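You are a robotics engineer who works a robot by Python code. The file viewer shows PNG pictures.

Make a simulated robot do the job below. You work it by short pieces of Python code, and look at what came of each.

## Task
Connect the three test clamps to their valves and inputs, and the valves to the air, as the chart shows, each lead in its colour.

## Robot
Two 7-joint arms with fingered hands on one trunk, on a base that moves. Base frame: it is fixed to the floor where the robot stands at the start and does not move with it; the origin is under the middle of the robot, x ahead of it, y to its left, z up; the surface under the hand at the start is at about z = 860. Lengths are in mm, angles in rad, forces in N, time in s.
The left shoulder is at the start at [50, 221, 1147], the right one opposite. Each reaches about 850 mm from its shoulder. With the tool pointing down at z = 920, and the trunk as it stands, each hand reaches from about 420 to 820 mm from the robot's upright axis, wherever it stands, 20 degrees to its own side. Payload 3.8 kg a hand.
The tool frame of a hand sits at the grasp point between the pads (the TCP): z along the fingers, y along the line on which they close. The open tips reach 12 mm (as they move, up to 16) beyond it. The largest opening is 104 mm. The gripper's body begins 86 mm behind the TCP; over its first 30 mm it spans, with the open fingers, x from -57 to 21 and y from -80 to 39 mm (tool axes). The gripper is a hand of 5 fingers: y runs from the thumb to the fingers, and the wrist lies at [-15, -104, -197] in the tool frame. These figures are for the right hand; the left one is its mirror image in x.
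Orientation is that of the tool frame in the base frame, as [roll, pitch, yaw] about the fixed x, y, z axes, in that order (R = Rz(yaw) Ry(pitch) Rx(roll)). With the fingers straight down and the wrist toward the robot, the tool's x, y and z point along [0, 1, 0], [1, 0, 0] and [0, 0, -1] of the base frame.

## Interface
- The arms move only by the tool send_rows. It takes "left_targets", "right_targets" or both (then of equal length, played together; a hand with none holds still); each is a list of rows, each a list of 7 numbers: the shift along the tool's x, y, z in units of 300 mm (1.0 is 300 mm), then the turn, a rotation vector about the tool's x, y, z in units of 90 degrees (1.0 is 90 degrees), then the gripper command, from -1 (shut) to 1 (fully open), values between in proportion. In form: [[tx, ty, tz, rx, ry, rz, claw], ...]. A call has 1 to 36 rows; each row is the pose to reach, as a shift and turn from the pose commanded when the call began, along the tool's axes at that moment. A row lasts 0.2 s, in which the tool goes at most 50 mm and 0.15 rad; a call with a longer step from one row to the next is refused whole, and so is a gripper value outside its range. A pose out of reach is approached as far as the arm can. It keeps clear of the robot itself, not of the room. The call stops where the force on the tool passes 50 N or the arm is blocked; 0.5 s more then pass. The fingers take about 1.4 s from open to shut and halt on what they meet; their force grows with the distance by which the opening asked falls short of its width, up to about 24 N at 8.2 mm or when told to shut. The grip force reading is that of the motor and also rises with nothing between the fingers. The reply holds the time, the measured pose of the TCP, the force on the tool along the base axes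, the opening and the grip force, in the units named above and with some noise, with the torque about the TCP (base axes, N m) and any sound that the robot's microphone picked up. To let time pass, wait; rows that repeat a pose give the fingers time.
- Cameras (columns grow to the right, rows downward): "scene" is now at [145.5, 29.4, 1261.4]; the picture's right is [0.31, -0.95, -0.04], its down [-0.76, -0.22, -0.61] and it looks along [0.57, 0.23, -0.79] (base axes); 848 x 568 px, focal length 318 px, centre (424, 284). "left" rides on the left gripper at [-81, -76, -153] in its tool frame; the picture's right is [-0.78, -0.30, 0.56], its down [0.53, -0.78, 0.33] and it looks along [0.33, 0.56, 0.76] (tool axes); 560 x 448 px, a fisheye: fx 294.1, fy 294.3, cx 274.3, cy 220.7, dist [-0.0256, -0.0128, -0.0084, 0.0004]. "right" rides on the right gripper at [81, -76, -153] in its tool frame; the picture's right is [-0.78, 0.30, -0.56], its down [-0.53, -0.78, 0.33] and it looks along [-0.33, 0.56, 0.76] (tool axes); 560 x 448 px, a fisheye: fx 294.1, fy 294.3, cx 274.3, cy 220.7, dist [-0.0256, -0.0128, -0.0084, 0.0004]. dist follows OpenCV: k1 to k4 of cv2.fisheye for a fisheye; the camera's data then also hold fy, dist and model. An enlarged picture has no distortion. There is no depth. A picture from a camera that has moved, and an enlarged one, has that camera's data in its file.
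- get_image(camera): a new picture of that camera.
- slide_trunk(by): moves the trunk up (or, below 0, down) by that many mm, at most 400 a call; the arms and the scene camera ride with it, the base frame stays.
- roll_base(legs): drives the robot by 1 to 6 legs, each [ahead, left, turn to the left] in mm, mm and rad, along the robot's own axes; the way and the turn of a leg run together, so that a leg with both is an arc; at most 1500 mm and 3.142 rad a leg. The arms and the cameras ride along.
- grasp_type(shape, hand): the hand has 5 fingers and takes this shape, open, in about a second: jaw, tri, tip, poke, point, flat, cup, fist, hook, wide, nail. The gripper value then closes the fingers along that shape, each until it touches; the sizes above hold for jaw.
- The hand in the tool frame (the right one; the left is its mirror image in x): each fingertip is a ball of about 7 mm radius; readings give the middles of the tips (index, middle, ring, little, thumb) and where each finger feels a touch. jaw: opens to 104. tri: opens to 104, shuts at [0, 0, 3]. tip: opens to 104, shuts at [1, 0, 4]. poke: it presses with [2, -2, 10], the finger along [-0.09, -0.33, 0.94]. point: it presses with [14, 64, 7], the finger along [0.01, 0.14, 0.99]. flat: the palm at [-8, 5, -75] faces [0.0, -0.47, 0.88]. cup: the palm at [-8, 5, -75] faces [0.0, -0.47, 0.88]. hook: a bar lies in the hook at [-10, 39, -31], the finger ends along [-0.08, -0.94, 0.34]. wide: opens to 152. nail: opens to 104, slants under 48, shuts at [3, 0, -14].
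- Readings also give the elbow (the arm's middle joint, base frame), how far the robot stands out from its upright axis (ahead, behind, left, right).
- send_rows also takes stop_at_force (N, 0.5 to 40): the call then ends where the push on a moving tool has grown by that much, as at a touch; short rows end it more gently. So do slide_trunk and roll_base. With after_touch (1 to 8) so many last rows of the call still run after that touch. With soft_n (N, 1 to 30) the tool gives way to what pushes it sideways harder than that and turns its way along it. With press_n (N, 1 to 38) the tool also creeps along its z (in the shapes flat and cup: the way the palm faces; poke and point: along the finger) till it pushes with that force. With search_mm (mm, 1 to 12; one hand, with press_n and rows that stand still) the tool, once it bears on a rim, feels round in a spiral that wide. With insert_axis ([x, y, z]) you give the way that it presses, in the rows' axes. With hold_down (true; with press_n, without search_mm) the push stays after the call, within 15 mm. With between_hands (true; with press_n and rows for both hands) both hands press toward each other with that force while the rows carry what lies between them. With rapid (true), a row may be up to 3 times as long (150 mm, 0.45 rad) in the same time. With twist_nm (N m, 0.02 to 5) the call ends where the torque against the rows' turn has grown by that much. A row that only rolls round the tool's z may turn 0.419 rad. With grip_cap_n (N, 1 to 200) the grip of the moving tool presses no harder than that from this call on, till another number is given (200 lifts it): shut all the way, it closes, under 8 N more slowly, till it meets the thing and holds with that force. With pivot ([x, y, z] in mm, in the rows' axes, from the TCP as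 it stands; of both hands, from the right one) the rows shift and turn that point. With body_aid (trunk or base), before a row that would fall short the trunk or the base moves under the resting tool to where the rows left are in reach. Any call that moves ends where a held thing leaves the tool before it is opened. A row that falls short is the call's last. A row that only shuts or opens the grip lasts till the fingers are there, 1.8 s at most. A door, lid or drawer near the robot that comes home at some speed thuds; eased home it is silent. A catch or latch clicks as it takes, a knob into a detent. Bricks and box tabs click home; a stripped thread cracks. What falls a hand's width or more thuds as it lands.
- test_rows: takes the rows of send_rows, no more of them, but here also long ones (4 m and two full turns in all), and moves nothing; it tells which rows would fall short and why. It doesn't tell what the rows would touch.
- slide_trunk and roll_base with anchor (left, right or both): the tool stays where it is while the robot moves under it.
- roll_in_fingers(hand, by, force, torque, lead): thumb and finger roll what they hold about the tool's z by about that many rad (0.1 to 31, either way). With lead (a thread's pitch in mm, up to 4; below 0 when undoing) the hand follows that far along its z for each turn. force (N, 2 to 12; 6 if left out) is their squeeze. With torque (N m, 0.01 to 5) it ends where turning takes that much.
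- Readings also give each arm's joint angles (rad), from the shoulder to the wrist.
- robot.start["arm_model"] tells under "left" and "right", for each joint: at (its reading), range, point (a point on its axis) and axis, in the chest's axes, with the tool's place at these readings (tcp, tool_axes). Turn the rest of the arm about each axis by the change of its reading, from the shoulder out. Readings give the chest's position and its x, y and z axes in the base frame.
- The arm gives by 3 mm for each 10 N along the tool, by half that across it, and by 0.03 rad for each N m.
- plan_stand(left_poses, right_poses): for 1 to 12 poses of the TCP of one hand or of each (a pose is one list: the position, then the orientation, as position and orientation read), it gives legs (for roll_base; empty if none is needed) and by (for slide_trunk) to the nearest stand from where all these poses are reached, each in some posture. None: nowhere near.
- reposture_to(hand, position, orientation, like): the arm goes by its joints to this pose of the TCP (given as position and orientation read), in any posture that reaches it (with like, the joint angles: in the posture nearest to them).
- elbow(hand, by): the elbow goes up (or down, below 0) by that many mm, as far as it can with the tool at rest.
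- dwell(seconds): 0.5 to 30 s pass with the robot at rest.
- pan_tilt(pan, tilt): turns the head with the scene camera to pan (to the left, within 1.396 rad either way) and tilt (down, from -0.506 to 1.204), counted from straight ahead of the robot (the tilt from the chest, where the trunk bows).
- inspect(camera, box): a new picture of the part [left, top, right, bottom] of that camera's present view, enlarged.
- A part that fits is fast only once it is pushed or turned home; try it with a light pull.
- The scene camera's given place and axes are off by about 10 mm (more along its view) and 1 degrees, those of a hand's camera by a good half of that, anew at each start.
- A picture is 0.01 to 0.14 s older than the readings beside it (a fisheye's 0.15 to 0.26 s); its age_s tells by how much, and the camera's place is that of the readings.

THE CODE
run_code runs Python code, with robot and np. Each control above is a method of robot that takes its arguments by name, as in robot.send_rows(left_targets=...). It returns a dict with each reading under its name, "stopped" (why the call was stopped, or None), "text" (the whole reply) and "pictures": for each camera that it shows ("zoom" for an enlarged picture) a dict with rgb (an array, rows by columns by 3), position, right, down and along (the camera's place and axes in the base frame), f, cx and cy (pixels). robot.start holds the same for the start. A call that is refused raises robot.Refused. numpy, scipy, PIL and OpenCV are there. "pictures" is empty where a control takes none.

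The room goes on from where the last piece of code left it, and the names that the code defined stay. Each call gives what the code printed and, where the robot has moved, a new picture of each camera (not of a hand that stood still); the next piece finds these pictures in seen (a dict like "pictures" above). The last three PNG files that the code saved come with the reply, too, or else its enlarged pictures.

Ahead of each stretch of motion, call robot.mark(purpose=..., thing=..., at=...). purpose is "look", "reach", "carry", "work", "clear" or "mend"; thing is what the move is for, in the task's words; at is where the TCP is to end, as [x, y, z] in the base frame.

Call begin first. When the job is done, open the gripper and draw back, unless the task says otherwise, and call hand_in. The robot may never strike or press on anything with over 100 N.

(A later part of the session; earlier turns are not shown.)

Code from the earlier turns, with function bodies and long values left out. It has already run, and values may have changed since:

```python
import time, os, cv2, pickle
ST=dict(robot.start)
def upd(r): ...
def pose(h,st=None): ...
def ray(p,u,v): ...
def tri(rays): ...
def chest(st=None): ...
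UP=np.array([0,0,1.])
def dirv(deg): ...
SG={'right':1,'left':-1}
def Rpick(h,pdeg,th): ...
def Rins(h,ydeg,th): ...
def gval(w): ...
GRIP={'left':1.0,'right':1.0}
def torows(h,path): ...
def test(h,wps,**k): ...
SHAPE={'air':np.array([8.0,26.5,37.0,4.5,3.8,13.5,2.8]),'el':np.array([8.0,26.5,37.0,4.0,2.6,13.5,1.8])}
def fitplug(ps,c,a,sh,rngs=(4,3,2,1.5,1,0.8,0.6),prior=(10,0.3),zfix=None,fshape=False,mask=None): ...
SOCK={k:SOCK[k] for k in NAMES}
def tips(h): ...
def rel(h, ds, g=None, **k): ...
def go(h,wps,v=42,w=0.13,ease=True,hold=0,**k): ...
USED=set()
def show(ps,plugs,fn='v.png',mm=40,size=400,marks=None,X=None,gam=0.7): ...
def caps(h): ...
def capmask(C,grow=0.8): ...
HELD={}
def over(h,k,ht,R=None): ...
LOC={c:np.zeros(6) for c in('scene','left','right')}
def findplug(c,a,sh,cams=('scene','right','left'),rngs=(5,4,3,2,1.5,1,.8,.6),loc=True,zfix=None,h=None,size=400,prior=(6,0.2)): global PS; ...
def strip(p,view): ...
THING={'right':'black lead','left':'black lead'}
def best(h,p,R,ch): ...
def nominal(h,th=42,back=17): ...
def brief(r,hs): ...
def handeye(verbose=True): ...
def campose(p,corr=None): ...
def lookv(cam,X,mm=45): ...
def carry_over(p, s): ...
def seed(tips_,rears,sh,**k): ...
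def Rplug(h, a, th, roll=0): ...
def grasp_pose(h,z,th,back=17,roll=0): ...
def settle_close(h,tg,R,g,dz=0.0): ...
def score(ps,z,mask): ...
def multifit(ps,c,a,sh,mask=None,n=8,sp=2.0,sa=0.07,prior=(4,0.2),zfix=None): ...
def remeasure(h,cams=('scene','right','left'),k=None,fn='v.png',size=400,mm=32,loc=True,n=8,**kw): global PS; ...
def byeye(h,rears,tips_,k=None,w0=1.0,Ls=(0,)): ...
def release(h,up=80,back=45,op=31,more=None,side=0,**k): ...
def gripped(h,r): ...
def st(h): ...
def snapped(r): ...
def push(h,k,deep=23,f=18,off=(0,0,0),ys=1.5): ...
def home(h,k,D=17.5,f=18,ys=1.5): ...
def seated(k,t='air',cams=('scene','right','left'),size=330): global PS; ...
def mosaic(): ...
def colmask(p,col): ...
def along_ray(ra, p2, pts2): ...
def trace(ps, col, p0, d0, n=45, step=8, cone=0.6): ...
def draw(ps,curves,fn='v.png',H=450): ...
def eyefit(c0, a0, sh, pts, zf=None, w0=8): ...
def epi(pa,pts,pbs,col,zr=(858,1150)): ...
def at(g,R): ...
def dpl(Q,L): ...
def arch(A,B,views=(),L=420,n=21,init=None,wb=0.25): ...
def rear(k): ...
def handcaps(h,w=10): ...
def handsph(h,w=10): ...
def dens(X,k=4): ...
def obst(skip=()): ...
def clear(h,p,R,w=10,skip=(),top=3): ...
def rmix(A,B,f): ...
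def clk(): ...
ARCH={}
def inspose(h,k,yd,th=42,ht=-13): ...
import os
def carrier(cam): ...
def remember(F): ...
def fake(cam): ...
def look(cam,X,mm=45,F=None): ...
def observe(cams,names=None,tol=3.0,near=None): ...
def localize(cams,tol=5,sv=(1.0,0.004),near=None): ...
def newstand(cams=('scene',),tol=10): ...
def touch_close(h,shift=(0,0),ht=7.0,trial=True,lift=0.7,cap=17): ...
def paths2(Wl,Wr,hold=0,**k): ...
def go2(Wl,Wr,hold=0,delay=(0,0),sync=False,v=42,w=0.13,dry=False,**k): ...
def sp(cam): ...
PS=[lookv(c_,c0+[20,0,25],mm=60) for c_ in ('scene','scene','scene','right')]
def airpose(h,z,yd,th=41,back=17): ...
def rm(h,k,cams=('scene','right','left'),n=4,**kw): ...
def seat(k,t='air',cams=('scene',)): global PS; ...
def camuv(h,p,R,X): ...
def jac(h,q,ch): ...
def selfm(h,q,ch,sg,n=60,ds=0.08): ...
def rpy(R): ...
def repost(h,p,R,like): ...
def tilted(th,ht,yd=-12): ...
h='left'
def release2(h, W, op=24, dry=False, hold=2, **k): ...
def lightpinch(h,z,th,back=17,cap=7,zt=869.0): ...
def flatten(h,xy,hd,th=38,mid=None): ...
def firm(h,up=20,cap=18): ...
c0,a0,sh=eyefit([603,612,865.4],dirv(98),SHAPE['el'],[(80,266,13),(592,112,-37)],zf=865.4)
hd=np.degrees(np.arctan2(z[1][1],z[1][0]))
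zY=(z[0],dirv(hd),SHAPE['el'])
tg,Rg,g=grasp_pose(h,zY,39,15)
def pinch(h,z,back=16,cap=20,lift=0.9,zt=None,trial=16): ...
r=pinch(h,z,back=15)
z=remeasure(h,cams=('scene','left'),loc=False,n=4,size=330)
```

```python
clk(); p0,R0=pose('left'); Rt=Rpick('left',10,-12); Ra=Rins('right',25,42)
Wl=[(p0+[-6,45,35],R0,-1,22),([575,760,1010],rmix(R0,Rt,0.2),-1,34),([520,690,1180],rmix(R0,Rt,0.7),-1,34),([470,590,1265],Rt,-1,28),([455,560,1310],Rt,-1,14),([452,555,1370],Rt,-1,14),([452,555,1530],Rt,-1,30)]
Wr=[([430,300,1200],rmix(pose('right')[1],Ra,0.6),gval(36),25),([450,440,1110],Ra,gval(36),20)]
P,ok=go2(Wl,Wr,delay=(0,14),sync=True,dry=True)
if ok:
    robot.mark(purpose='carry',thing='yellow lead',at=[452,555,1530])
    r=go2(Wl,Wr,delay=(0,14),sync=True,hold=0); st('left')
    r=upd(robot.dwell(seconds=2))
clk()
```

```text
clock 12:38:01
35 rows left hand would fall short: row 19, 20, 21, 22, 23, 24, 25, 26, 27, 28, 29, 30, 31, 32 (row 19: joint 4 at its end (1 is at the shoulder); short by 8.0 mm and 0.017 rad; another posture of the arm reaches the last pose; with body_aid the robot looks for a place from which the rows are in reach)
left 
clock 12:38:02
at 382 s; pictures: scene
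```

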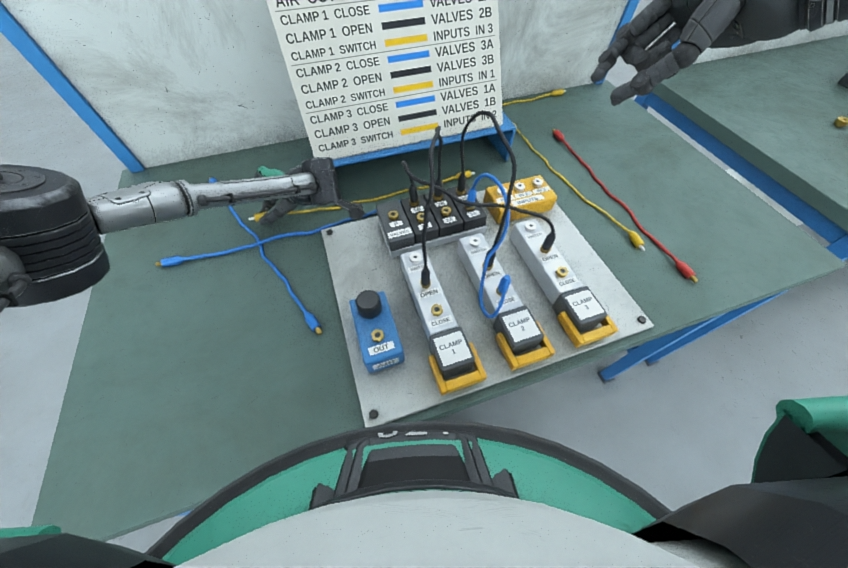

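```python
clk()
for hd_,th_,X_ in ((30,-5,520),(10,-5,530),(-20,-5,520),(10,10,540)):
    Rt=Rpick('left',hd_,th_)
    Wl=[(p0+[-6,45,35],R0,-1,22),([590,760,1010],rmix(R0,Rt,0.2),-1,34),([X_+40,690,1180],rmix(R0,Rt,0.7),-1,34),([X_+10,610,1265],Rt,-1,28),([X_,585,1310],Rt,-1,14),([X_,580,1370],Rt,-1,14),([X_,580,1530],Rt,-1,30)]
    Wr=[([440,300,1200],rmix(pose('right')[1],Ra,0.6),gval(36),25),([X_-10,450,1115],Ra,gval(36),20)]
    P,ok=go2(Wl,Wr,delay=(0,14),sync=True,dry=True)
    if ok: break
print(hd_,th_,X_,best('right',[X_-25,575,1080],Ra,chest())[0])
if ok:
    robot.mark(purpose='carry',thing='yellow lead',at=[X_,580,1530])
    r=go2(Wl,Wr,delay=(0,14),sync=True,hold=0); st('left')
    r=upd(robot.dwell(seconds=2))
clk()
```

```text
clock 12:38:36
35 rows every row is in reach
left 
30 -5 520 0.4021678123602262
left t 389.4 p [520.2, 583.1, 1528.6] F [0.1, -0.3, 0.1] w 15.9 g 9.4 q [2.33, 1.21, -1.45, 2.05, 0.9, -1.05, -0.63]
right t 389.4 p [511.1, 448.9, 1116.9] F [-0.1, -0.1, 0.9] w 36.9 g 0.1 q [1.62, 0.37, -1.59, 1.46, 1.81, -0.64, 0.7]
    {'left_touch': [[-0.9, 8.6, 2.5], None, None, None, [-0.5, -7.9, 2.4]], 'stops so far': 1}
  tips [-0.6, 11.8, 2.8] [-0.4, -12.6, 2.6]
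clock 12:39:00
at 392 s; pictures: scene, right, left
```

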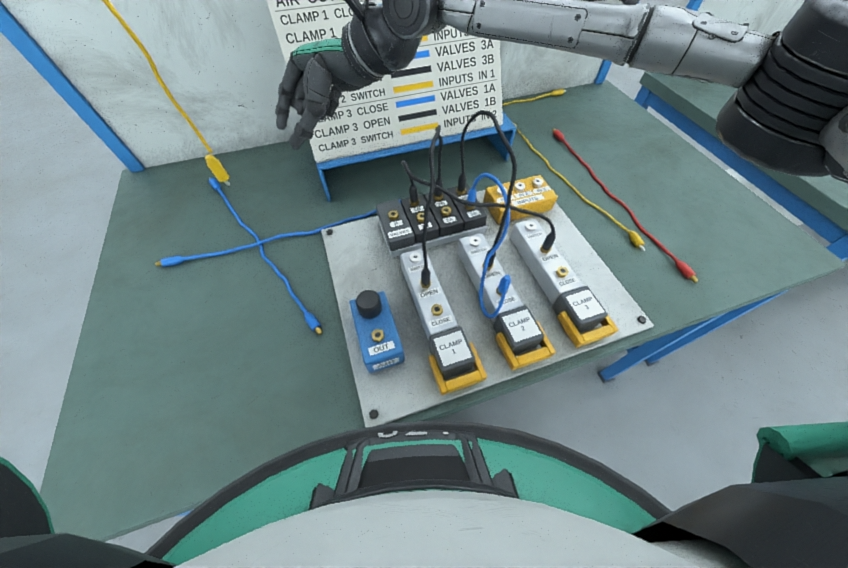

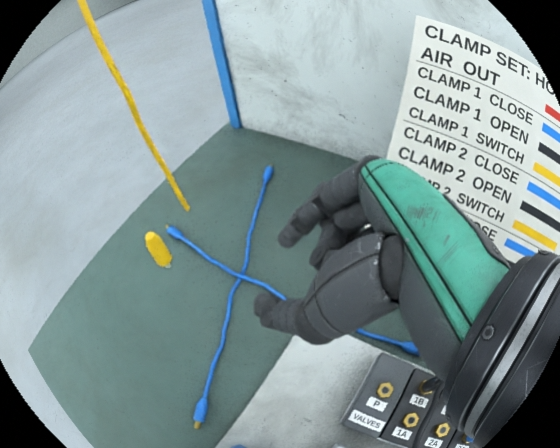

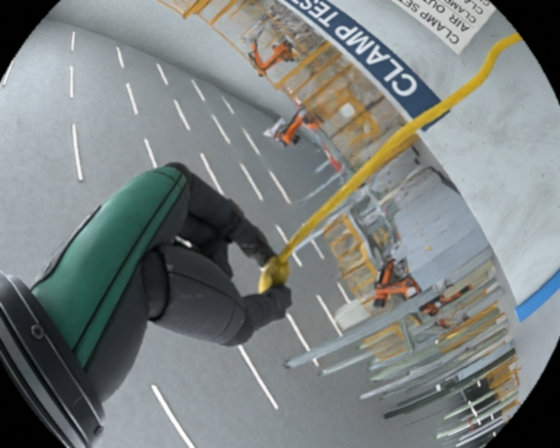

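```python
clk()
def blob(p,col,X):
    m=colmask(p,col).astype(np.uint8); sc=p['f']/np.linalg.norm(X-p['position']); k=int(9*sc)|1
    m=cv2.morphologyEx(m,cv2.MORPH_CLOSE,np.ones((5,5),np.uint8))
    m=cv2.morphologyEx(m,cv2.MORPH_OPEN,cv2.getStructuringElement(cv2.MORPH_ELLIPSE,(k,k))); n,lab,s,c=cv2.connectedComponentsWithStats(m)
    if n<2: return None
    j=1+s[1:,4].argmax(); return c[j],sc
def hangfind(h,col,X,sh,tries=7):
    global PS
    X=np.array(X,float); LOC['scene']=np.zeros(6); LOC[h]=np.zeros(6); prev=None
    for i in range(tries):
        p=lookv('scene',X,mm=70); b=blob(p,col,X)
        if b is None: print('none'); continue
        d=None if prev is None else np.linalg.norm(b[0]-prev)/b[1]; print('moved',d); prev=b[0]
        if d is not None and d<0.35: break
        if d is not None and d>4: upd(robot.dwell(seconds=2))
    q=lookv(h,X,mm=60); b2=blob(q,col,X); c,e=tri([ray(p,*b[0]),ray(q,*b2[0])]); print('blob',c,e)
    c0=c-[0,0,16]; PS=[p,q]; z=fitplug(PS,c0,-UP,sh,rngs=(5,4,3,2,1.5,1,.8,.6),prior=(6,0.2)); print(z[0],z[1],z[3]); show(PS,[z[:3]],size=330,mm=38); return z
def airgo(h,z,yd,th=41):
    tg,Rg,g=airpose(h,z,yd,th); hh=SG[h]*np.cross(UP,dirv(yd)); W=[(tg-45*hh,Rg,gval(34),28),(tg,Rg,gval(30),13)]
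    tx=test(h,W)
    if not tx.startswith('every'): print(tx[:300]); return
    robot.mark(purpose='reach',thing=THING[h],at=tg.tolist())
    r=go(h,W,hold=2,grip_cap_n=200); return r
def airclose(h,zo,th=41,back=17):
    global PS
    PS=[lookv(h,zo[0]-10*zo[1])]; z=fitplug(PS,zo[0],zo[1],zo[2],rngs=(3,2,1.5,1,.8,.6),prior=(1.5,0.01),mask=capmask(caps(h))); print(z[0],z[1],z[3])
    e=(z[0]-back*z[1])-tips(h).mean(0); print('shift',e); t=tips(h); show(PS,[z[:3]],size=330,mm=38,marks={'i':t[0],'t':t[1]},fn='w.png')
    if np.abs(e).max()<5.5 and z[3][0][0]>50 and z[3][0][1]<0.15:
        r=rel(h,[e*0.6,e,e,e],g=[gval(26),gval(22),-1,-1],grip_cap_n=19); st(h)
        HELD[h]=nominal(h,th,back)+(zo[2],); return r
z=hangfind('right','yellow',[495,565,1075],SHAPE['el'])
if min(x[0] for x in z[3])>70 and max(x[1] for x in z[3])<0.25:
    if airgo('right',z,25): r=airclose('right',z)
clk()
```

```text
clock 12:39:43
moved None
moved 21.215205160368143
moved 28.487705576318678
moved 10.032528799050247
moved 14.594623864011782
moved 4.921735220625765
moved 1.1023034728416046
blob [ 493.91  569.22 1075.68] [0.37783678762093714, 0.377836787620925]
[ 494.01  569.06 1059.06] [ 0.  0. -1.] [(176, 0.13), (133, 0.13)]
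right t 410.5 p [496.7, 568.8, 1076.9] F [0.8, -0.7, -1.1] w 28.8 g 0.2 q [1.62, 0.02, -1.71, 1.24, 1.67, -0.52, 0.9]
    {'left_touch': [[-0.9, 7.8, 3.2], None, None, None, [-0.6, -8.3, 1.9]], 'stops so far': 1}
  err [ 1.57  2.41 -1.56] [-0.11  0.18  0.12]
[ 494.23  570.38 1057.36] [-0.01 -0.02 -1.  ] [(91, 0.04)]
shift [-0.97 -0.05 -0.01]
right t 414.0 p [494.9, 568.9, 1076.7] F [-0.1, 0.4, 0.3] w 0.0 g 17.5 q [1.62, 0.02, -1.71, 1.24, 1.67, -0.52, 0.91]
    {'left_touch': [[-1.0, 7.1, 3.8], None, None, None, [-0.2, -8.1, 1.9]], 'right_touch': [[1.7, 9.4, -15.7], None, None, None, [-2.3, -3.9, -18.4]], 'stops so far': 1}
  tips [1.9, 5.4, 4.1] [-0.6, -3.1, 2.1]
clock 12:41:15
at 414 s; pictures: scene, right, v.png, w.png
```

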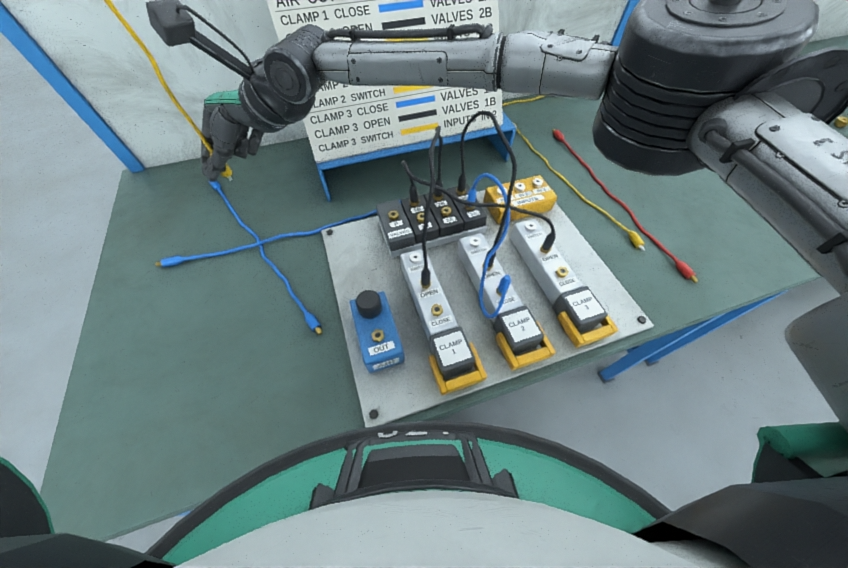

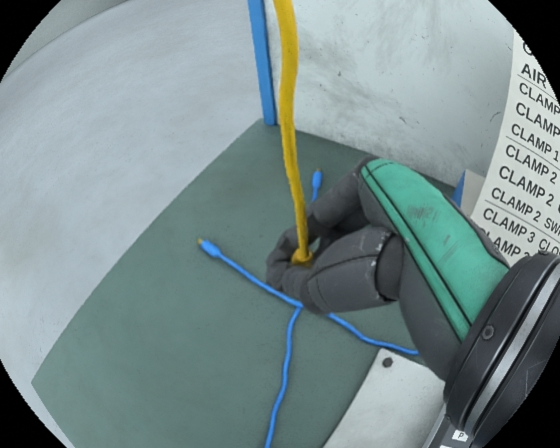

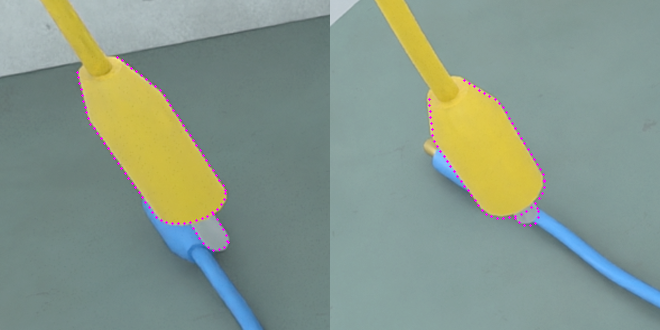

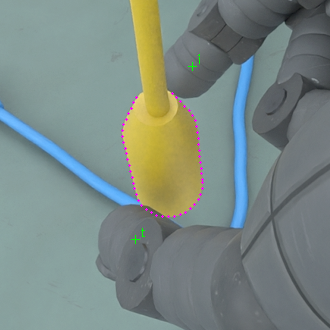

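```python
clk(); h='right'; hh=SG[h]*np.cross(UP,dirv(25))
robot.mark(purpose='mend',thing='yellow lead',at=(pose(h)[0]-2*hh).tolist())
r=rel(h,[hh*5,hh*10,hh*13,hh*13,hh*13,hh*8,hh*2,-hh*2,-hh*2.2,-hh*2.2],g=[-1,-1,-1,gval(18),gval(28),gval(28),gval(28),gval(28),gval(28),gval(28)],grip_cap_n=200)
PS=[lookv('right',z[0]-10*z[1]) for i in range(3)]
t=tips(h); show(PS,[z[:3]],size=330,mm=38,marks={'i':t[0],'t':t[1]}); clk()
```

```text
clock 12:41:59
right t 417.4 p [496.5, 564.2, 1076.3] F [-0.6, -0.5, 0.1] w 27.5 g 0.0 q [1.62, 0.03, -1.7, 1.24, 1.66, -0.52, 0.9]
    {'left_touch': [[-0.8, 8.3, 2.5], None, None, None, [-0.5, -8.3, 1.9]], 'stops so far': 1}
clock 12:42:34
at 418 s; pictures: scene, right, v.png
```

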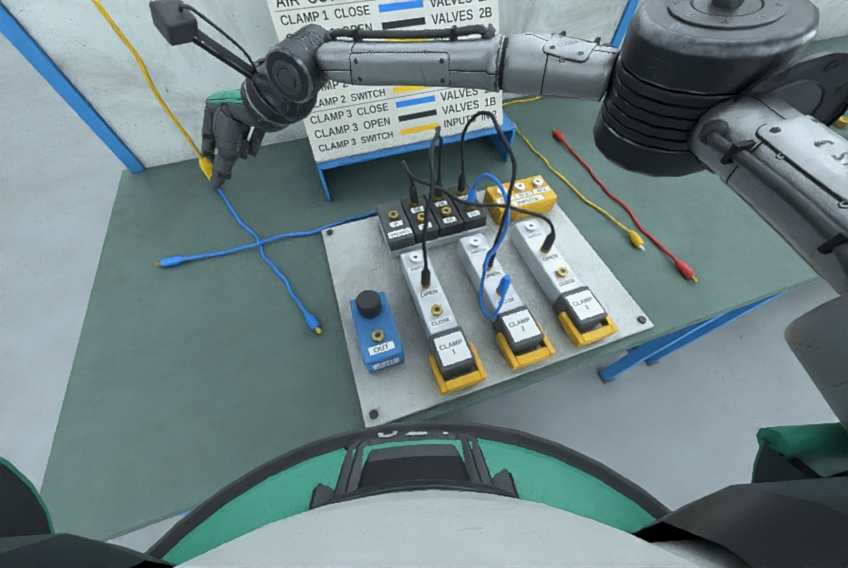

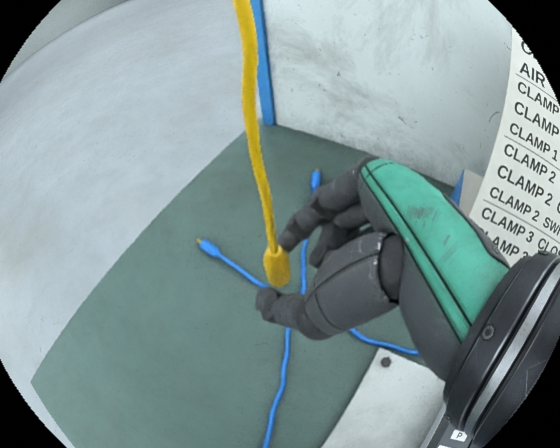

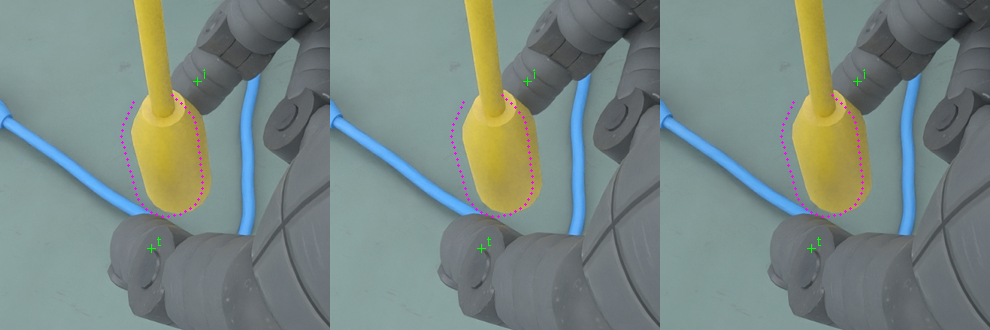

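```python
clk()
def airclose(h,zo,th=41,back=17,out=3.6,pics=None,cap=19):
    global PS
    PS=pics or [lookv(h,zo[0]-10*zo[1])]; z=fitplug(PS,zo[0],zo[1],zo[2],rngs=(3,2,1.5,1,.8,.6),prior=(2.0,0.01),mask=capmask(caps(h)))
    p,R=pose(h); c=R.T@(z[0]-p); a=R.T@z[1]; n=np.array([SG[h]*a[2],0,-SG[h]*a[0]]); n/=np.linalg.norm(n); f=np.array(ST[h+'_fingertips'])[[0,4]].mean(0)
    g=c-back*a; e_t=g-f; e_t=e_t-(e_t@n)*n+(g@n-out)*n; e=R@e_t; print('tool face',c,'axis',a,'out',round(c@n,2),'shift tool',e_t,z[3])
    t=tips(h); show(PS,[z[:3]],size=330,mm=38,marks={'i':t[0],'t':t[1]},fn='w.png')
    if np.abs(e).max()<5.5 and z[3][0][0]>50 and z[3][0][1]<0.15:
        r=rel(h,[e*0.6,e,e,e,e],g=[gval(26),gval(22),gval(22),-1,-1],grip_cap_n=cap); st(h)
        HELD[h]=nominal(h,th,back)+(zo[2],); return r
r=airclose('right',z,pics=PS[-1:])
z=remeasure('right',cams=('right','scene'),loc=False,n=3,size=330); clk()
```

```text
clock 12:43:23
tool face [-9.79  2.18 17.35] axis [-0.66  0.02  0.75] out 4.08 shift tool [0.17 2.47 0.53] [(102, 0.04)]
right t 420.3 p [498.2, 566.8, 1077.1] F [0.4, -0.6, 0.0] w 14.5 g 19.5 q [1.61, 0.02, -1.7, 1.23, 1.67, -0.53, 0.89]
    {'left_touch': [[-1.1, 7.8, 2.7], None, None, None, [-0.3, -7.8, 0.8]], 'right_touch': [[0.5, 8.6, 2.7], None, None, None, [-0.5, -6.9, 2.9]], 'stops so far': 1}
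  tips [0.2, 12.5, 3.0] [-0.8, -11.9, 1.3]
scores [(52, 0.0), (51, 0.1), (10, 7.0)]
tool face [-10.63   2.27  15.43] axis [-0.68  0.04  0.73] | base axis [ 0.06 -0.01 -1.  ] fit [(69, 0.05), (73, 0.16)]
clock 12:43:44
at 421 s; pictures: scene, right, w.png, v.png
```

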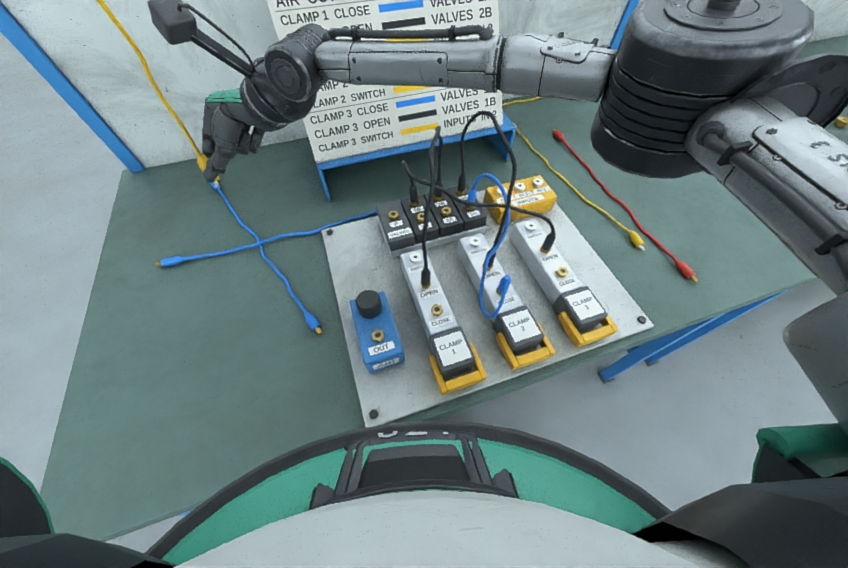

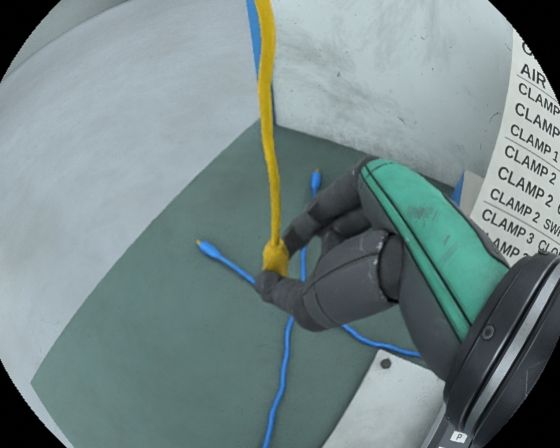

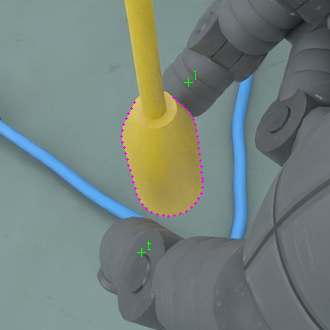

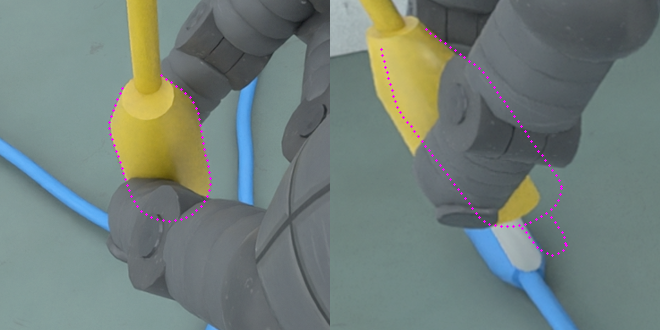

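```python
clk(); HELD['right']=(np.array([-10.6,1.0,16.5]),np.array([-0.67,0.03,0.74]),SHAPE['el'])
ARCH['O1-2B']=arch(rear('O1'),rear('2B'))
for yd in (-5,10,25): print('IN1',yd,clear('right',*inspose('right','IN1',yd),skip=('IN1',)),round(best('right',*inspose('right','IN1',yd),chest())[0],2))
for yd in (-45,-30,-15,0,15): print('S2',yd,clear('left',*inspose('left','S2',yd),skip=('S2',),top=4),round(best('left',*inspose('left','S2',yd),chest())[0],2))
pr,Rr=over('right','IN1',12,Rins('right',10,42)); Rw=Rins('left',-15,39); pl,Rl=pose('left')
Wr=[([500,470,1150],None,-1,30),([530,300,1195],Rr,-1,36),([560,120,1185],Rr,-1,36),(pr+[5,-25,90],Rr,-1,32),(pr,Rr,-1,18)]
Wl=[([520,560,1480],rmix(Rl,Rw,0.25),-1,35),([500,470,1370],rmix(Rl,Rw,0.65),-1,35),([480,350,1270],Rw,-1,35),([470,270,1205],Rw,-1,30)]
P,ok=go2(Wl,Wr,sync=True,dry=True)
print([int(np.linalg.norm(x[0]-y[0])) for x,y in zip(P['left'],P['right'])]); print([clear('right',q_[0],q_[1],top=1,skip=('IN1',)) for q_ in P['right'][::3]])
print(test('left',Wl+[(inspose('left','S2',-15)[0],Rw)])[:300]); clk()
```

```text
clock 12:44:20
IN1 -5 {'nutIN3': ('k', 20), 'nutIN2': ('k', 22), 'nutS3': ('t', 54)} 1.06
IN1 10 {'nutIN3': ('k', 20), 'nutIN2': ('k', 25), 'nutS3': ('t', 60)} 0.84
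IN1 25 {'nutIN3': ('k', 29), 'nutIN2': ('t', 30), '3B': ('i', 63)} 0.67
S2 -45 {'O3-1B': ('w', -22), 'O1-2B': ('c', -4), 'nut2A': ('k', 17), '3A-C2': ('i', 19)} 0.8
S2 -30 {'O3-1B': ('p', -10), 'O1-2B': ('c', -2), '3A': ('i', 29), 'O2': ('t', 29)} 0.89
S2 -15 {'O1-2B': ('c', -4), 'O3-1B': ('p', 1), 'O2': ('t', 22), '3A-C2': ('t', 28)} 0.75
S2 0 {'O1-2B': ('w', -30), 'O3-1B': ('p', -1), 'O2': ('t', 14), '3A-C2': ('t', 16)} 0.66
S2 15 {'O1-2B': ('w', -18), 'O3-1B': ('p', -2), '3A-C2': ('t', 4), 'O2': ('t', 5)} 0.65
26 rows every row is in reach
left 
[438, 413, 389, 366, 349, 339, 329, 321, 317, 318, 328, 340, 353, 368, 379, 382, 387, 392, 398, 397, 383, 366, 349, 334, 323, 319]
[{'O1-2B': ('w', 123)}, {'O1-2B': ('w', 122)}, {'O1-2B': ('k', 104)}, {'O1-2B': ('t', 83)}, {'O2-3B': ('t', 65)}, {'O2-3B': ('t', 77)}, {'O2-3B': ('i', 89)}, {'O2-3B': ('i', 84)}, {'nutIN3': ('k', 48)}]
left hand would fall short: row 22, 23, 24, 25, 26, 27, 28, 29, 30, 31 (row 22: the arm would meet the other arm; short by 16.0 mm and 0.0 rad; another posture of the arm reaches the last pose; with body_aid the robot looks for a place from which the rows are in reach)
left fingertips at the last po
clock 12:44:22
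at 421 s; pictures: scene
```

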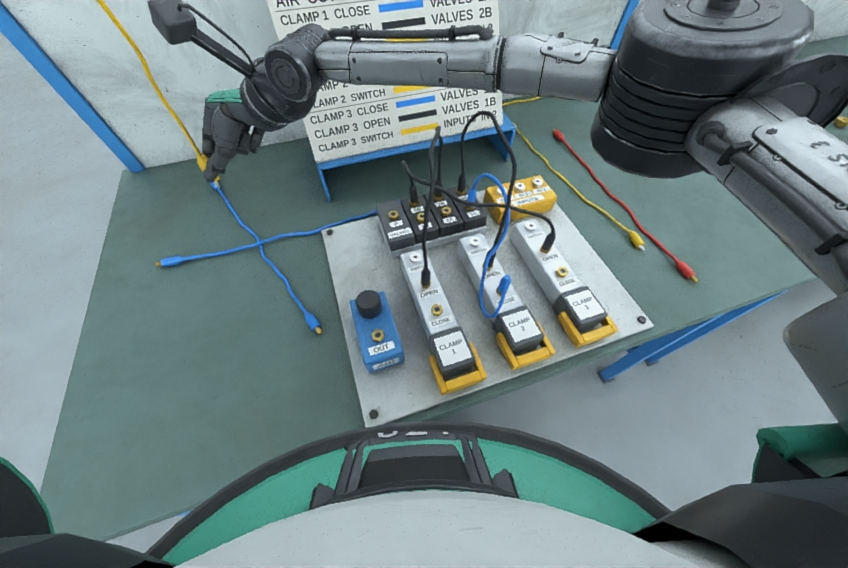

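```python
clk()
Wl=[([520,550,1460],rmix(Rl,Rw,0.25),-1,42),([500,450,1340],rmix(Rl,Rw,0.65),-1,42),([485,330,1245],rmix(Rl,Rw,0.92),-1,42),([475,260,1205],Rw,-1,30)]
P,ok=go2(Wl,Wr,delay=(0,4),dry=True); D=[int(np.linalg.norm(x[0]-y[0])) for x,y in zip(P['left'],P['right'])]; print(D)
if ok and max(D[4:])<375 and min(D)>170:
    robot.mark(purpose='carry',thing='yellow lead',at=pr.tolist())
    r=go2(Wl,Wr,delay=(0,4),hold=2); st('left'); st('right')
    z=rm('right','IN1')
clk()
```

```text
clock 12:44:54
30 rows every row is in reach
left 
[445, 430, 416, 401, 377, 344, 312, 280, 252, 233, 217, 205, 197, 189, 189, 191, 196, 203, 211, 206, 211, 226, 251, 270, 277, 284, 293, 302, 309, 312]
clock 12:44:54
at 421 s; pictures: scene
```

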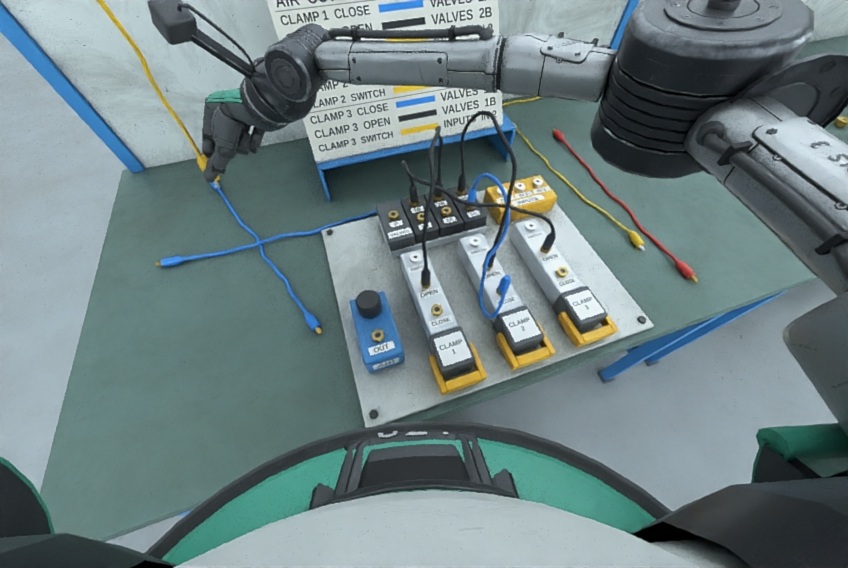

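```python
clk()
def hh_clear(P):
    SL,_=handsph('left'); SR,_=handsph('right'); out=[]
    for a_,b_ in zip(P['left'],P['right']):
        A=a_[0]+SL[:,:3]@a_[1].T; B=b_[0]+SR[:,:3]@b_[1].T; out.append((np.linalg.norm(A[:,None]-B[None],axis=-1)-SL[:,3:4]-SR[None,:,3]).min())
    return int(min(out))
P,ok=go2(Wl,Wr,delay=(0,1),dry=True); D=[int(np.linalg.norm(x[0]-y[0])) for x,y in zip(P['left'],P['right'])]; print(D,hh_clear(P))
if ok and max(D[5:])<375 and hh_clear(P)>50:
    robot.mark(purpose='carry',thing='yellow lead',at=pr.tolist())
    r=go2(Wl,Wr,delay=(0,1),hold=2); st('left'); st('right')
    z=rm('right','IN1')
clk()
```

```text
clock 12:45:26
27 rows every row is in reach
left 
[445, 421, 390, 360, 332, 307, 290, 275, 264, 257, 257, 265, 275, 278, 282, 288, 283, 279, 277, 276, 277, 277, 284, 293, 302, 309, 312] 149
left t 426.8 p [475.8, 260.6, 1203.5] F [0.2, 0.0, -0.2] w 15.4 g 8.9 q [1.76, 0.76, -1.47, 1.91, 1.43, -0.87, 1.32]
right t 426.8 p [568.4, 89.2, 962.0] F [0.2, 0.3, -0.4] w 12.4 g 19.4 q [1.25, 0.87, -1.45, 1.16, 2.28, -0.76, -0.19]
    {'left_touch': [[-1.1, 7.2, 2.3], None, None, None, [-1.1, -8.2, 1.8]], 'right_touch': [[1.7, 7.9, 3.0], None, None, None, [0.5, -7.1, 3.8]], 'stops so far': 1}
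  tips [-0.6, 11.8, 2.8] [-1.2, -13.7, 1.7]
  tips [0.5, 11.9, 3.0] [1.0, -12.2, 1.8]
scene n=10 was 0.14 now 0.07/0.15 ; right n=1 ; left n=4 was 2.06 now 0.11/0.20
scores [(157, 0.0), (155, 0.1), (154, 0.1), (139, 0.4)]
tool face [-8.36 -1.49 15.3 ] axis [-0.61 -0.06  0.79] | base axis [-0.1   0.07 -0.99] fit [(114, 0.05), (52, 0.14), (86, 0.05)]
tip - socket [-5.23  0.8  15.98]
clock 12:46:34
at 427 s; pictures: scene, right, left, v.png
```

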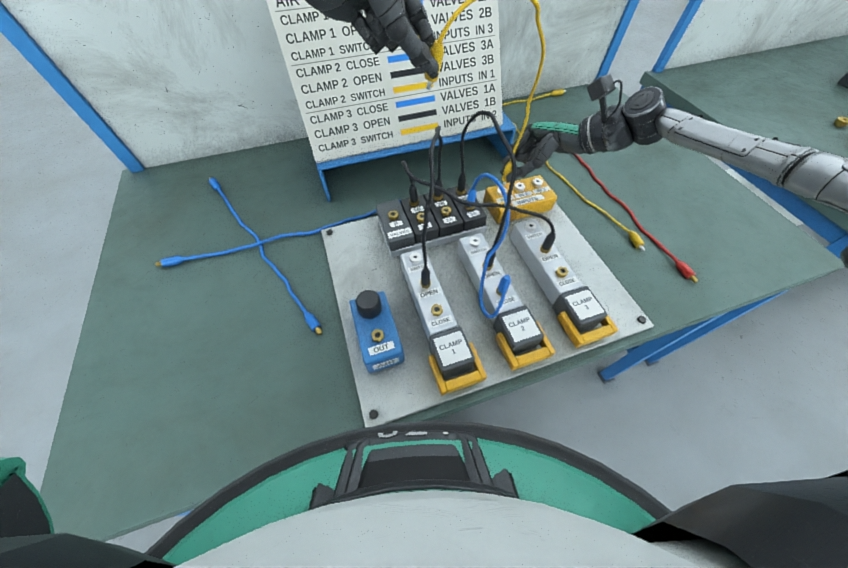

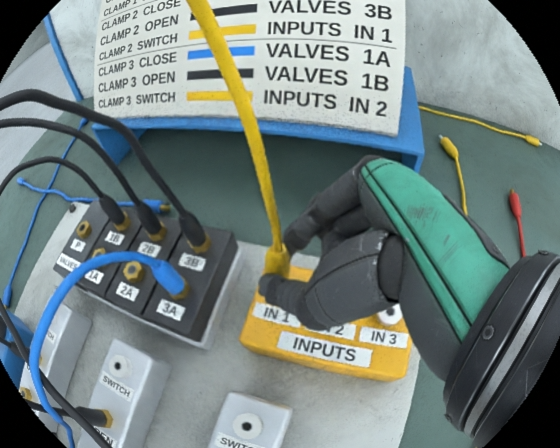

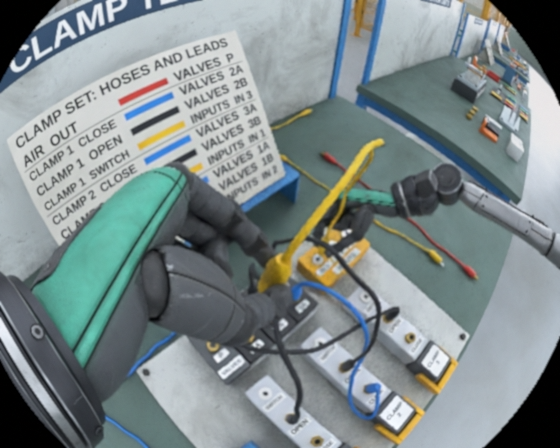

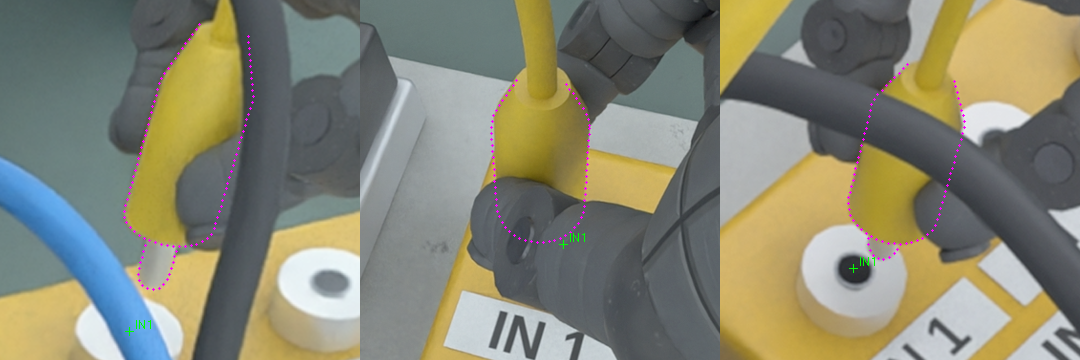

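```python
clk()
def fine(h,k,ht=5,t='air',auto=True,cams=('scene','right','left')):
    p1,R1=over(h,k,ht); r=go(h,[(p1,R1,-1,6)],w=0.07,hold=2); st(h)
    if r['stopped']: return
    z=rm(h,k,cams=cams); e=z[0]+13*z[1]-SOCK[k]; tilt=np.degrees(np.arccos(-z[1][2]))
    good=sorted(x[0] for x in z[3])[-2]>45 and max(x[1] for x in z[3] if x[0]>45)<0.2 and np.hypot(*e[:2])<4.5 and tilt<4.5 and abs(e[2]-ht)<4
    print('tilt',round(tilt,1),'good',good)
    if auto and good:
        os.replace('v.png','w.png'); r=push(h,k); seat(k,t,cams=('scene','left' if h=='right' else 'right'))
    return r
r=fine('right','IN1',t='el'); print(USED); clk()
```

```text
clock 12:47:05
right t 428.1 p [572.8, 89.9, 950.6] F [-0.6, -0.5, -0.3] w 12.4 g 18.8 q [1.22, 0.89, -1.45, 1.22, 2.23, -0.65, -0.23]
    {'left_touch': [[-1.5, 8.6, 3.6], None, None, None, [-1.4, -7.8, 1.6]], 'right_touch': [[1.5, 8.0, 2.4], None, None, None, [0.5, -7.5, 2.4]], 'stops so far': 1}
  err [ 2.09 -0.46 -0.89] [0.01 0.01 0.16]
  tips [0.6, 12.6, 4.2] [1.0, -12.2, 1.8]
scene n=10 was 0.13 now 0.10/0.18 ; right n=2 was 0.29 now 0.01/0.01 ; left n=4 was 1.89 now 0.21/0.25
scores [(127, 0.0), (126, 0.1), (126, 0.1), (125, 0.1)]
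tool face [-8.62 -1.58 15.31] axis [-0.6  -0.06  0.8 ] | base axis [-0.    0.01 -1.  ] fit [(116, 0.12), (63, 0.07), (58, 0.02)]
tip - socket [ 2.02 -0.58  3.93]
tilt 0.5 good True
right t 429.8 p [570.1, 91.6, 943.3] F [-0.2, -1.1, 2.2] w 12.4 g 18.7 q [1.21, 0.89, -1.45, 1.22, 2.22, -0.64, -0.24]
    {'left_touch': [[-0.9, 8.3, 2.9], None, None, None, [-1.4, -8.1, 2.7]], 'right_touch': [[0.8, 7.9, 3.0], None, None, None, [0.9, -7.1, 2.7]], 'stops so far': 1}
  tip-socket by reading [-0.74  0.86 -3.38]
right t 431.6 p [570.1, 90.4, 930.9] F [1.5, 0.9, 11.8] w 13.7 g 19.3 q [1.18, 0.88, -1.43, 1.2, 2.23, -0.63, -0.27]
    {'left_touch': [[-0.9, 7.7, 2.6], None, None, None, [0.0, -7.4, 3.0]], 'right_touch': [[0.7, 8.0, 2.7], None, None, None, [1.3, -7.8, 2.1]], 'heard': 'snap', 'stops so far': 1}
  tip-socket by reading [ -0.48  -0.22 -15.78] HEARD snap torque [0.02, -0.01, -0.02]
  tips [1.1, 12.0, 3.1] [1.0, -12.2, 1.8]
{'O2', '2B', 'O1', '3B', '3A', 'O3', 'C2', 'IN1', '1B'}
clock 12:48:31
at 432 s; pictures: scene, right, w.png, v.png
```

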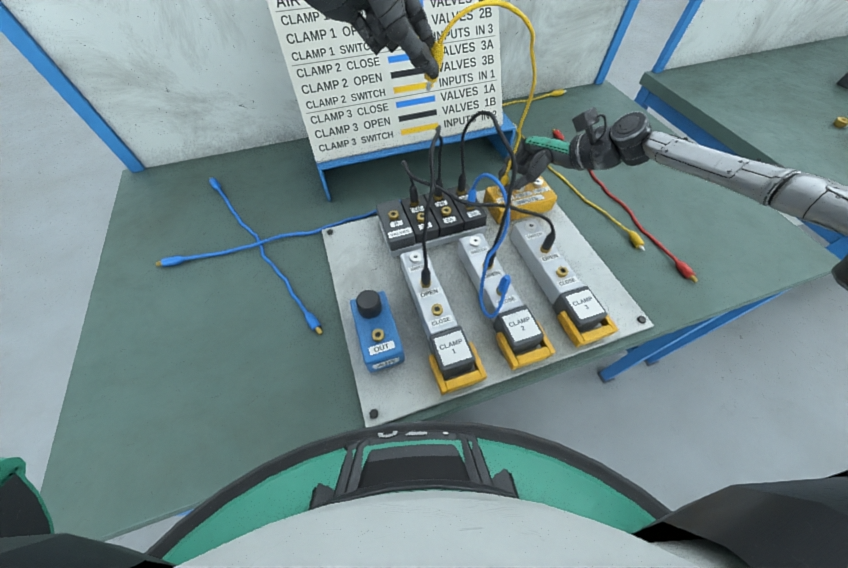

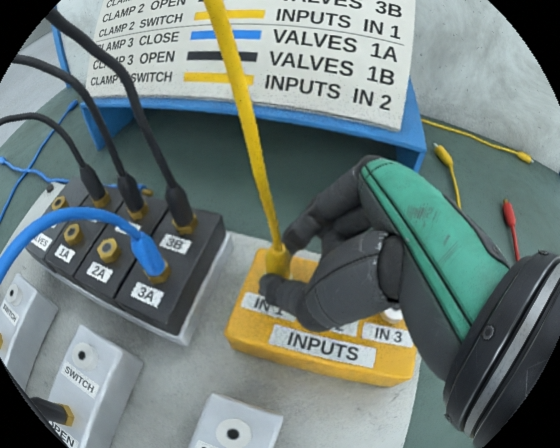

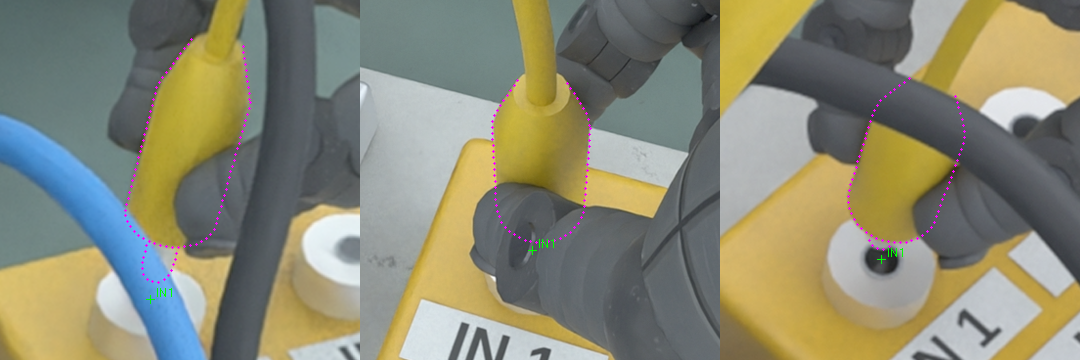

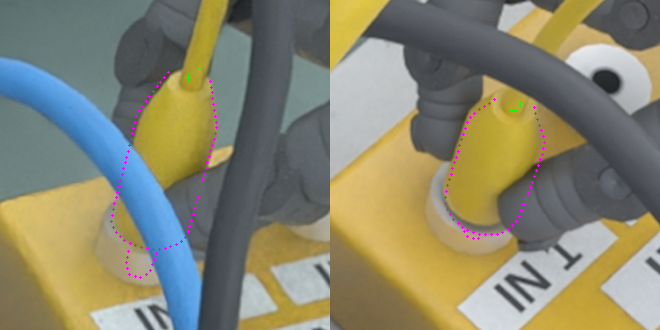

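```python
clk()
for p_,yd in (([440,0,1120],0),([470,-10,1120],15),([500,-10,1110],30)):
    R_=Rins('right',yd,42); print(p_,yd,camuv('right',np.array(p_,float),R_,SOCK['S2']+[0,0,20]),round(best('right',p_,R_,chest())[0],2))
p0,R0=pose('right'); hh=np.cross(UP,dirv(10))
r=release2('right',[(p0-26*hh+[0,0,14],R0,gval(28),14),(p0-70*hh+[-15,0,90],R0,gval(28),33),([480,10,1130],Rins('right',25,42),gval(28),33)],op=28)
LOC['left']=np.zeros(6); HELD['left']=nominal('left',48,15)+(SHAPE['el'],)
z=remeasure('left',cams=('scene','left'),loc=False,n=8,size=330); clk()
```

```text
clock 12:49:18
[440, 0, 1120] 0 (array([169., 296.]), 417) 0.69
[470, -10, 1120] 15 (array([169., 282.]), 427) 0.66
[500, -10, 1110] 30 (array([171., 265.]), 426) 0.51
right t 435.7 p [479.1, 14.5, 1129.4] F [0.6, -0.2, -0.2] w 27.3 g 0.0 q [1.49, 1.17, -1.35, 1.33, 2.35, -1.25, -0.22]
    {'left_touch': [[-0.6, 7.5, 3.9], None, None, None, [0.3, -8.0, 3.2]], 'stops so far': 1}
scores [(70, 0.0), (70, 0.2), (43, 3.6), (41, 3.4), (40, 3.8)]
tool face [11.29 -3.46 11.85] axis [ 0.79 -0.01  0.61] | base axis [ 0.05  0.23 -0.97] fit [(93, 0.12), (65, 0.07)]
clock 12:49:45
at 436 s; pictures: scene, right, v.png
```

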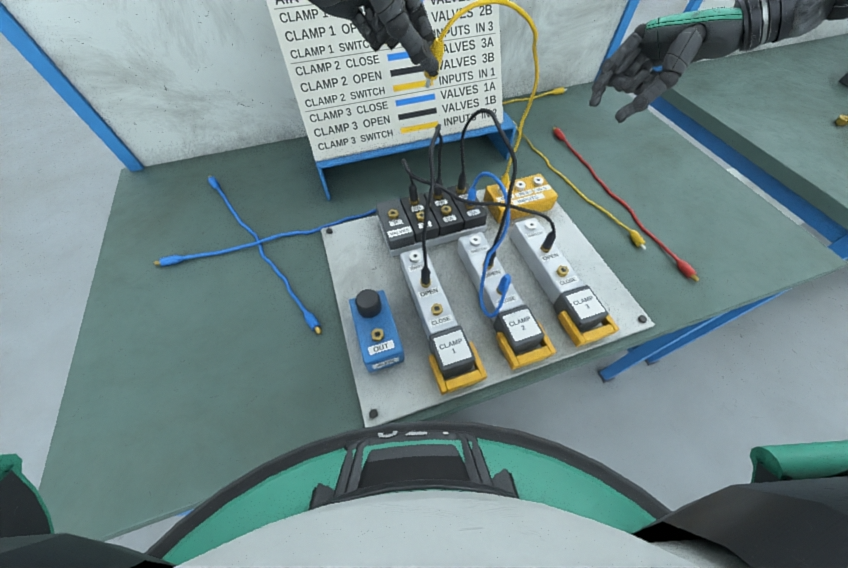

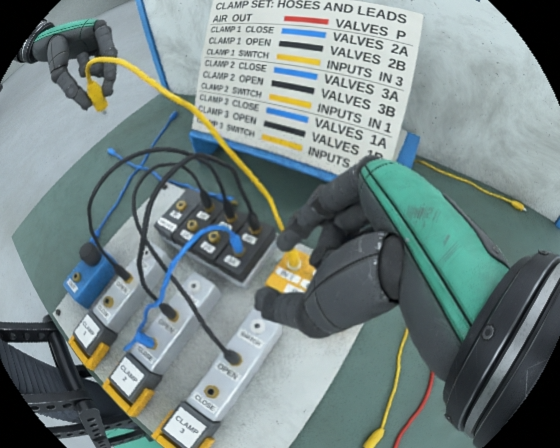

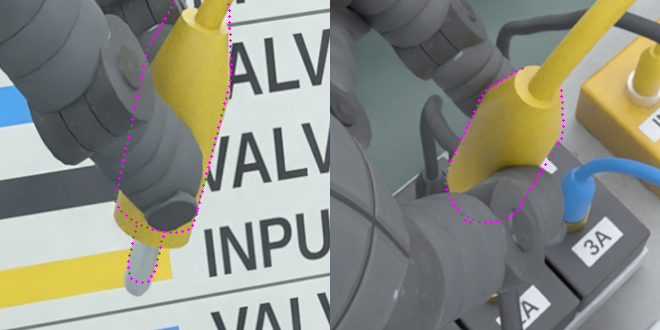

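```python
clk(); h='left'; HELD[h]=(np.array([12.3,-1.5,13.5]),np.array([0.79,0,0.613]),SHAPE['el'])
p1,R1=over(h,'S2',14,Rins(h,-18,52)); print(clear(h,p1-[0,0,27],R1,skip=('S2','O3-1B','O1-2B','3A-C2'),top=4))
Rm=Rins(h,-18,44)
W=[([482,212,1140],Rm,-1,28),([480,202,1040],Rm,-1,24),(p1+[22,10,22],R1,-1,18),(p1,R1,-1,10)]
tx=test(h,W); print(tx[:200])
if tx.startswith('every'):
    robot.mark(purpose='carry',thing='yellow lead',at=p1.tolist())
    r=go(h,W,hold=2); st(h)
    z=rm(h,'S2',n=6)
clk()
```

```text
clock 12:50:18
{'nut1A': ('k', 22), 'O2': ('t', 25), '3A': ('i', 29), 'nut2A': ('k', 29)}
every row is in reach
left fingertips at the last pose, as now bent (base frame): [[456.0, 177.0, 963.0], [459.0, 233.0, 994.0], [462.0, 249.0, 985.0], [464.0, 259.0, 978.0], [432.0, 185.0, 962.0]]
left t 439.4 p [446.1, 183.1, 962.8] F [-0.2, -0.2, 1.1] w 14.6 g 9.0 q [1.14, 0.58, -1.54, 1.74, 0.75, -0.39, 1.57]
    {'left_touch': [[-1.4, 8.0, 3.6], None, None, None, [0.9, -7.2, 1.7]], 'stops so far': 1}
  err [-0.05  0.9  -0.25] [0.31 0.03 0.03]
  tips [-1.8, 13.0, 3.7] [0.4, -13.2, 2.0]
scene n=7 was 0.17 now 0.08/0.09 ; right n=6 was 0.43 now 0.09/0.16 ; left n=1
scores [(117, 0.0), (116, 0.2), (115, 1.0), (113, 0.3), (81, 2.1)]
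tool face [12.67 -0.15 14.7 ] axis [0.78 0.03 0.63] | base axis [ 0.02 -0.03 -1.  ] fit [(66, 0.11), (97, 0.09), (68, 0.17)]
tip - socket [ 1.3  -0.44 12.71]
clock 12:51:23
at 439 s; pictures: scene, left, v.png
```

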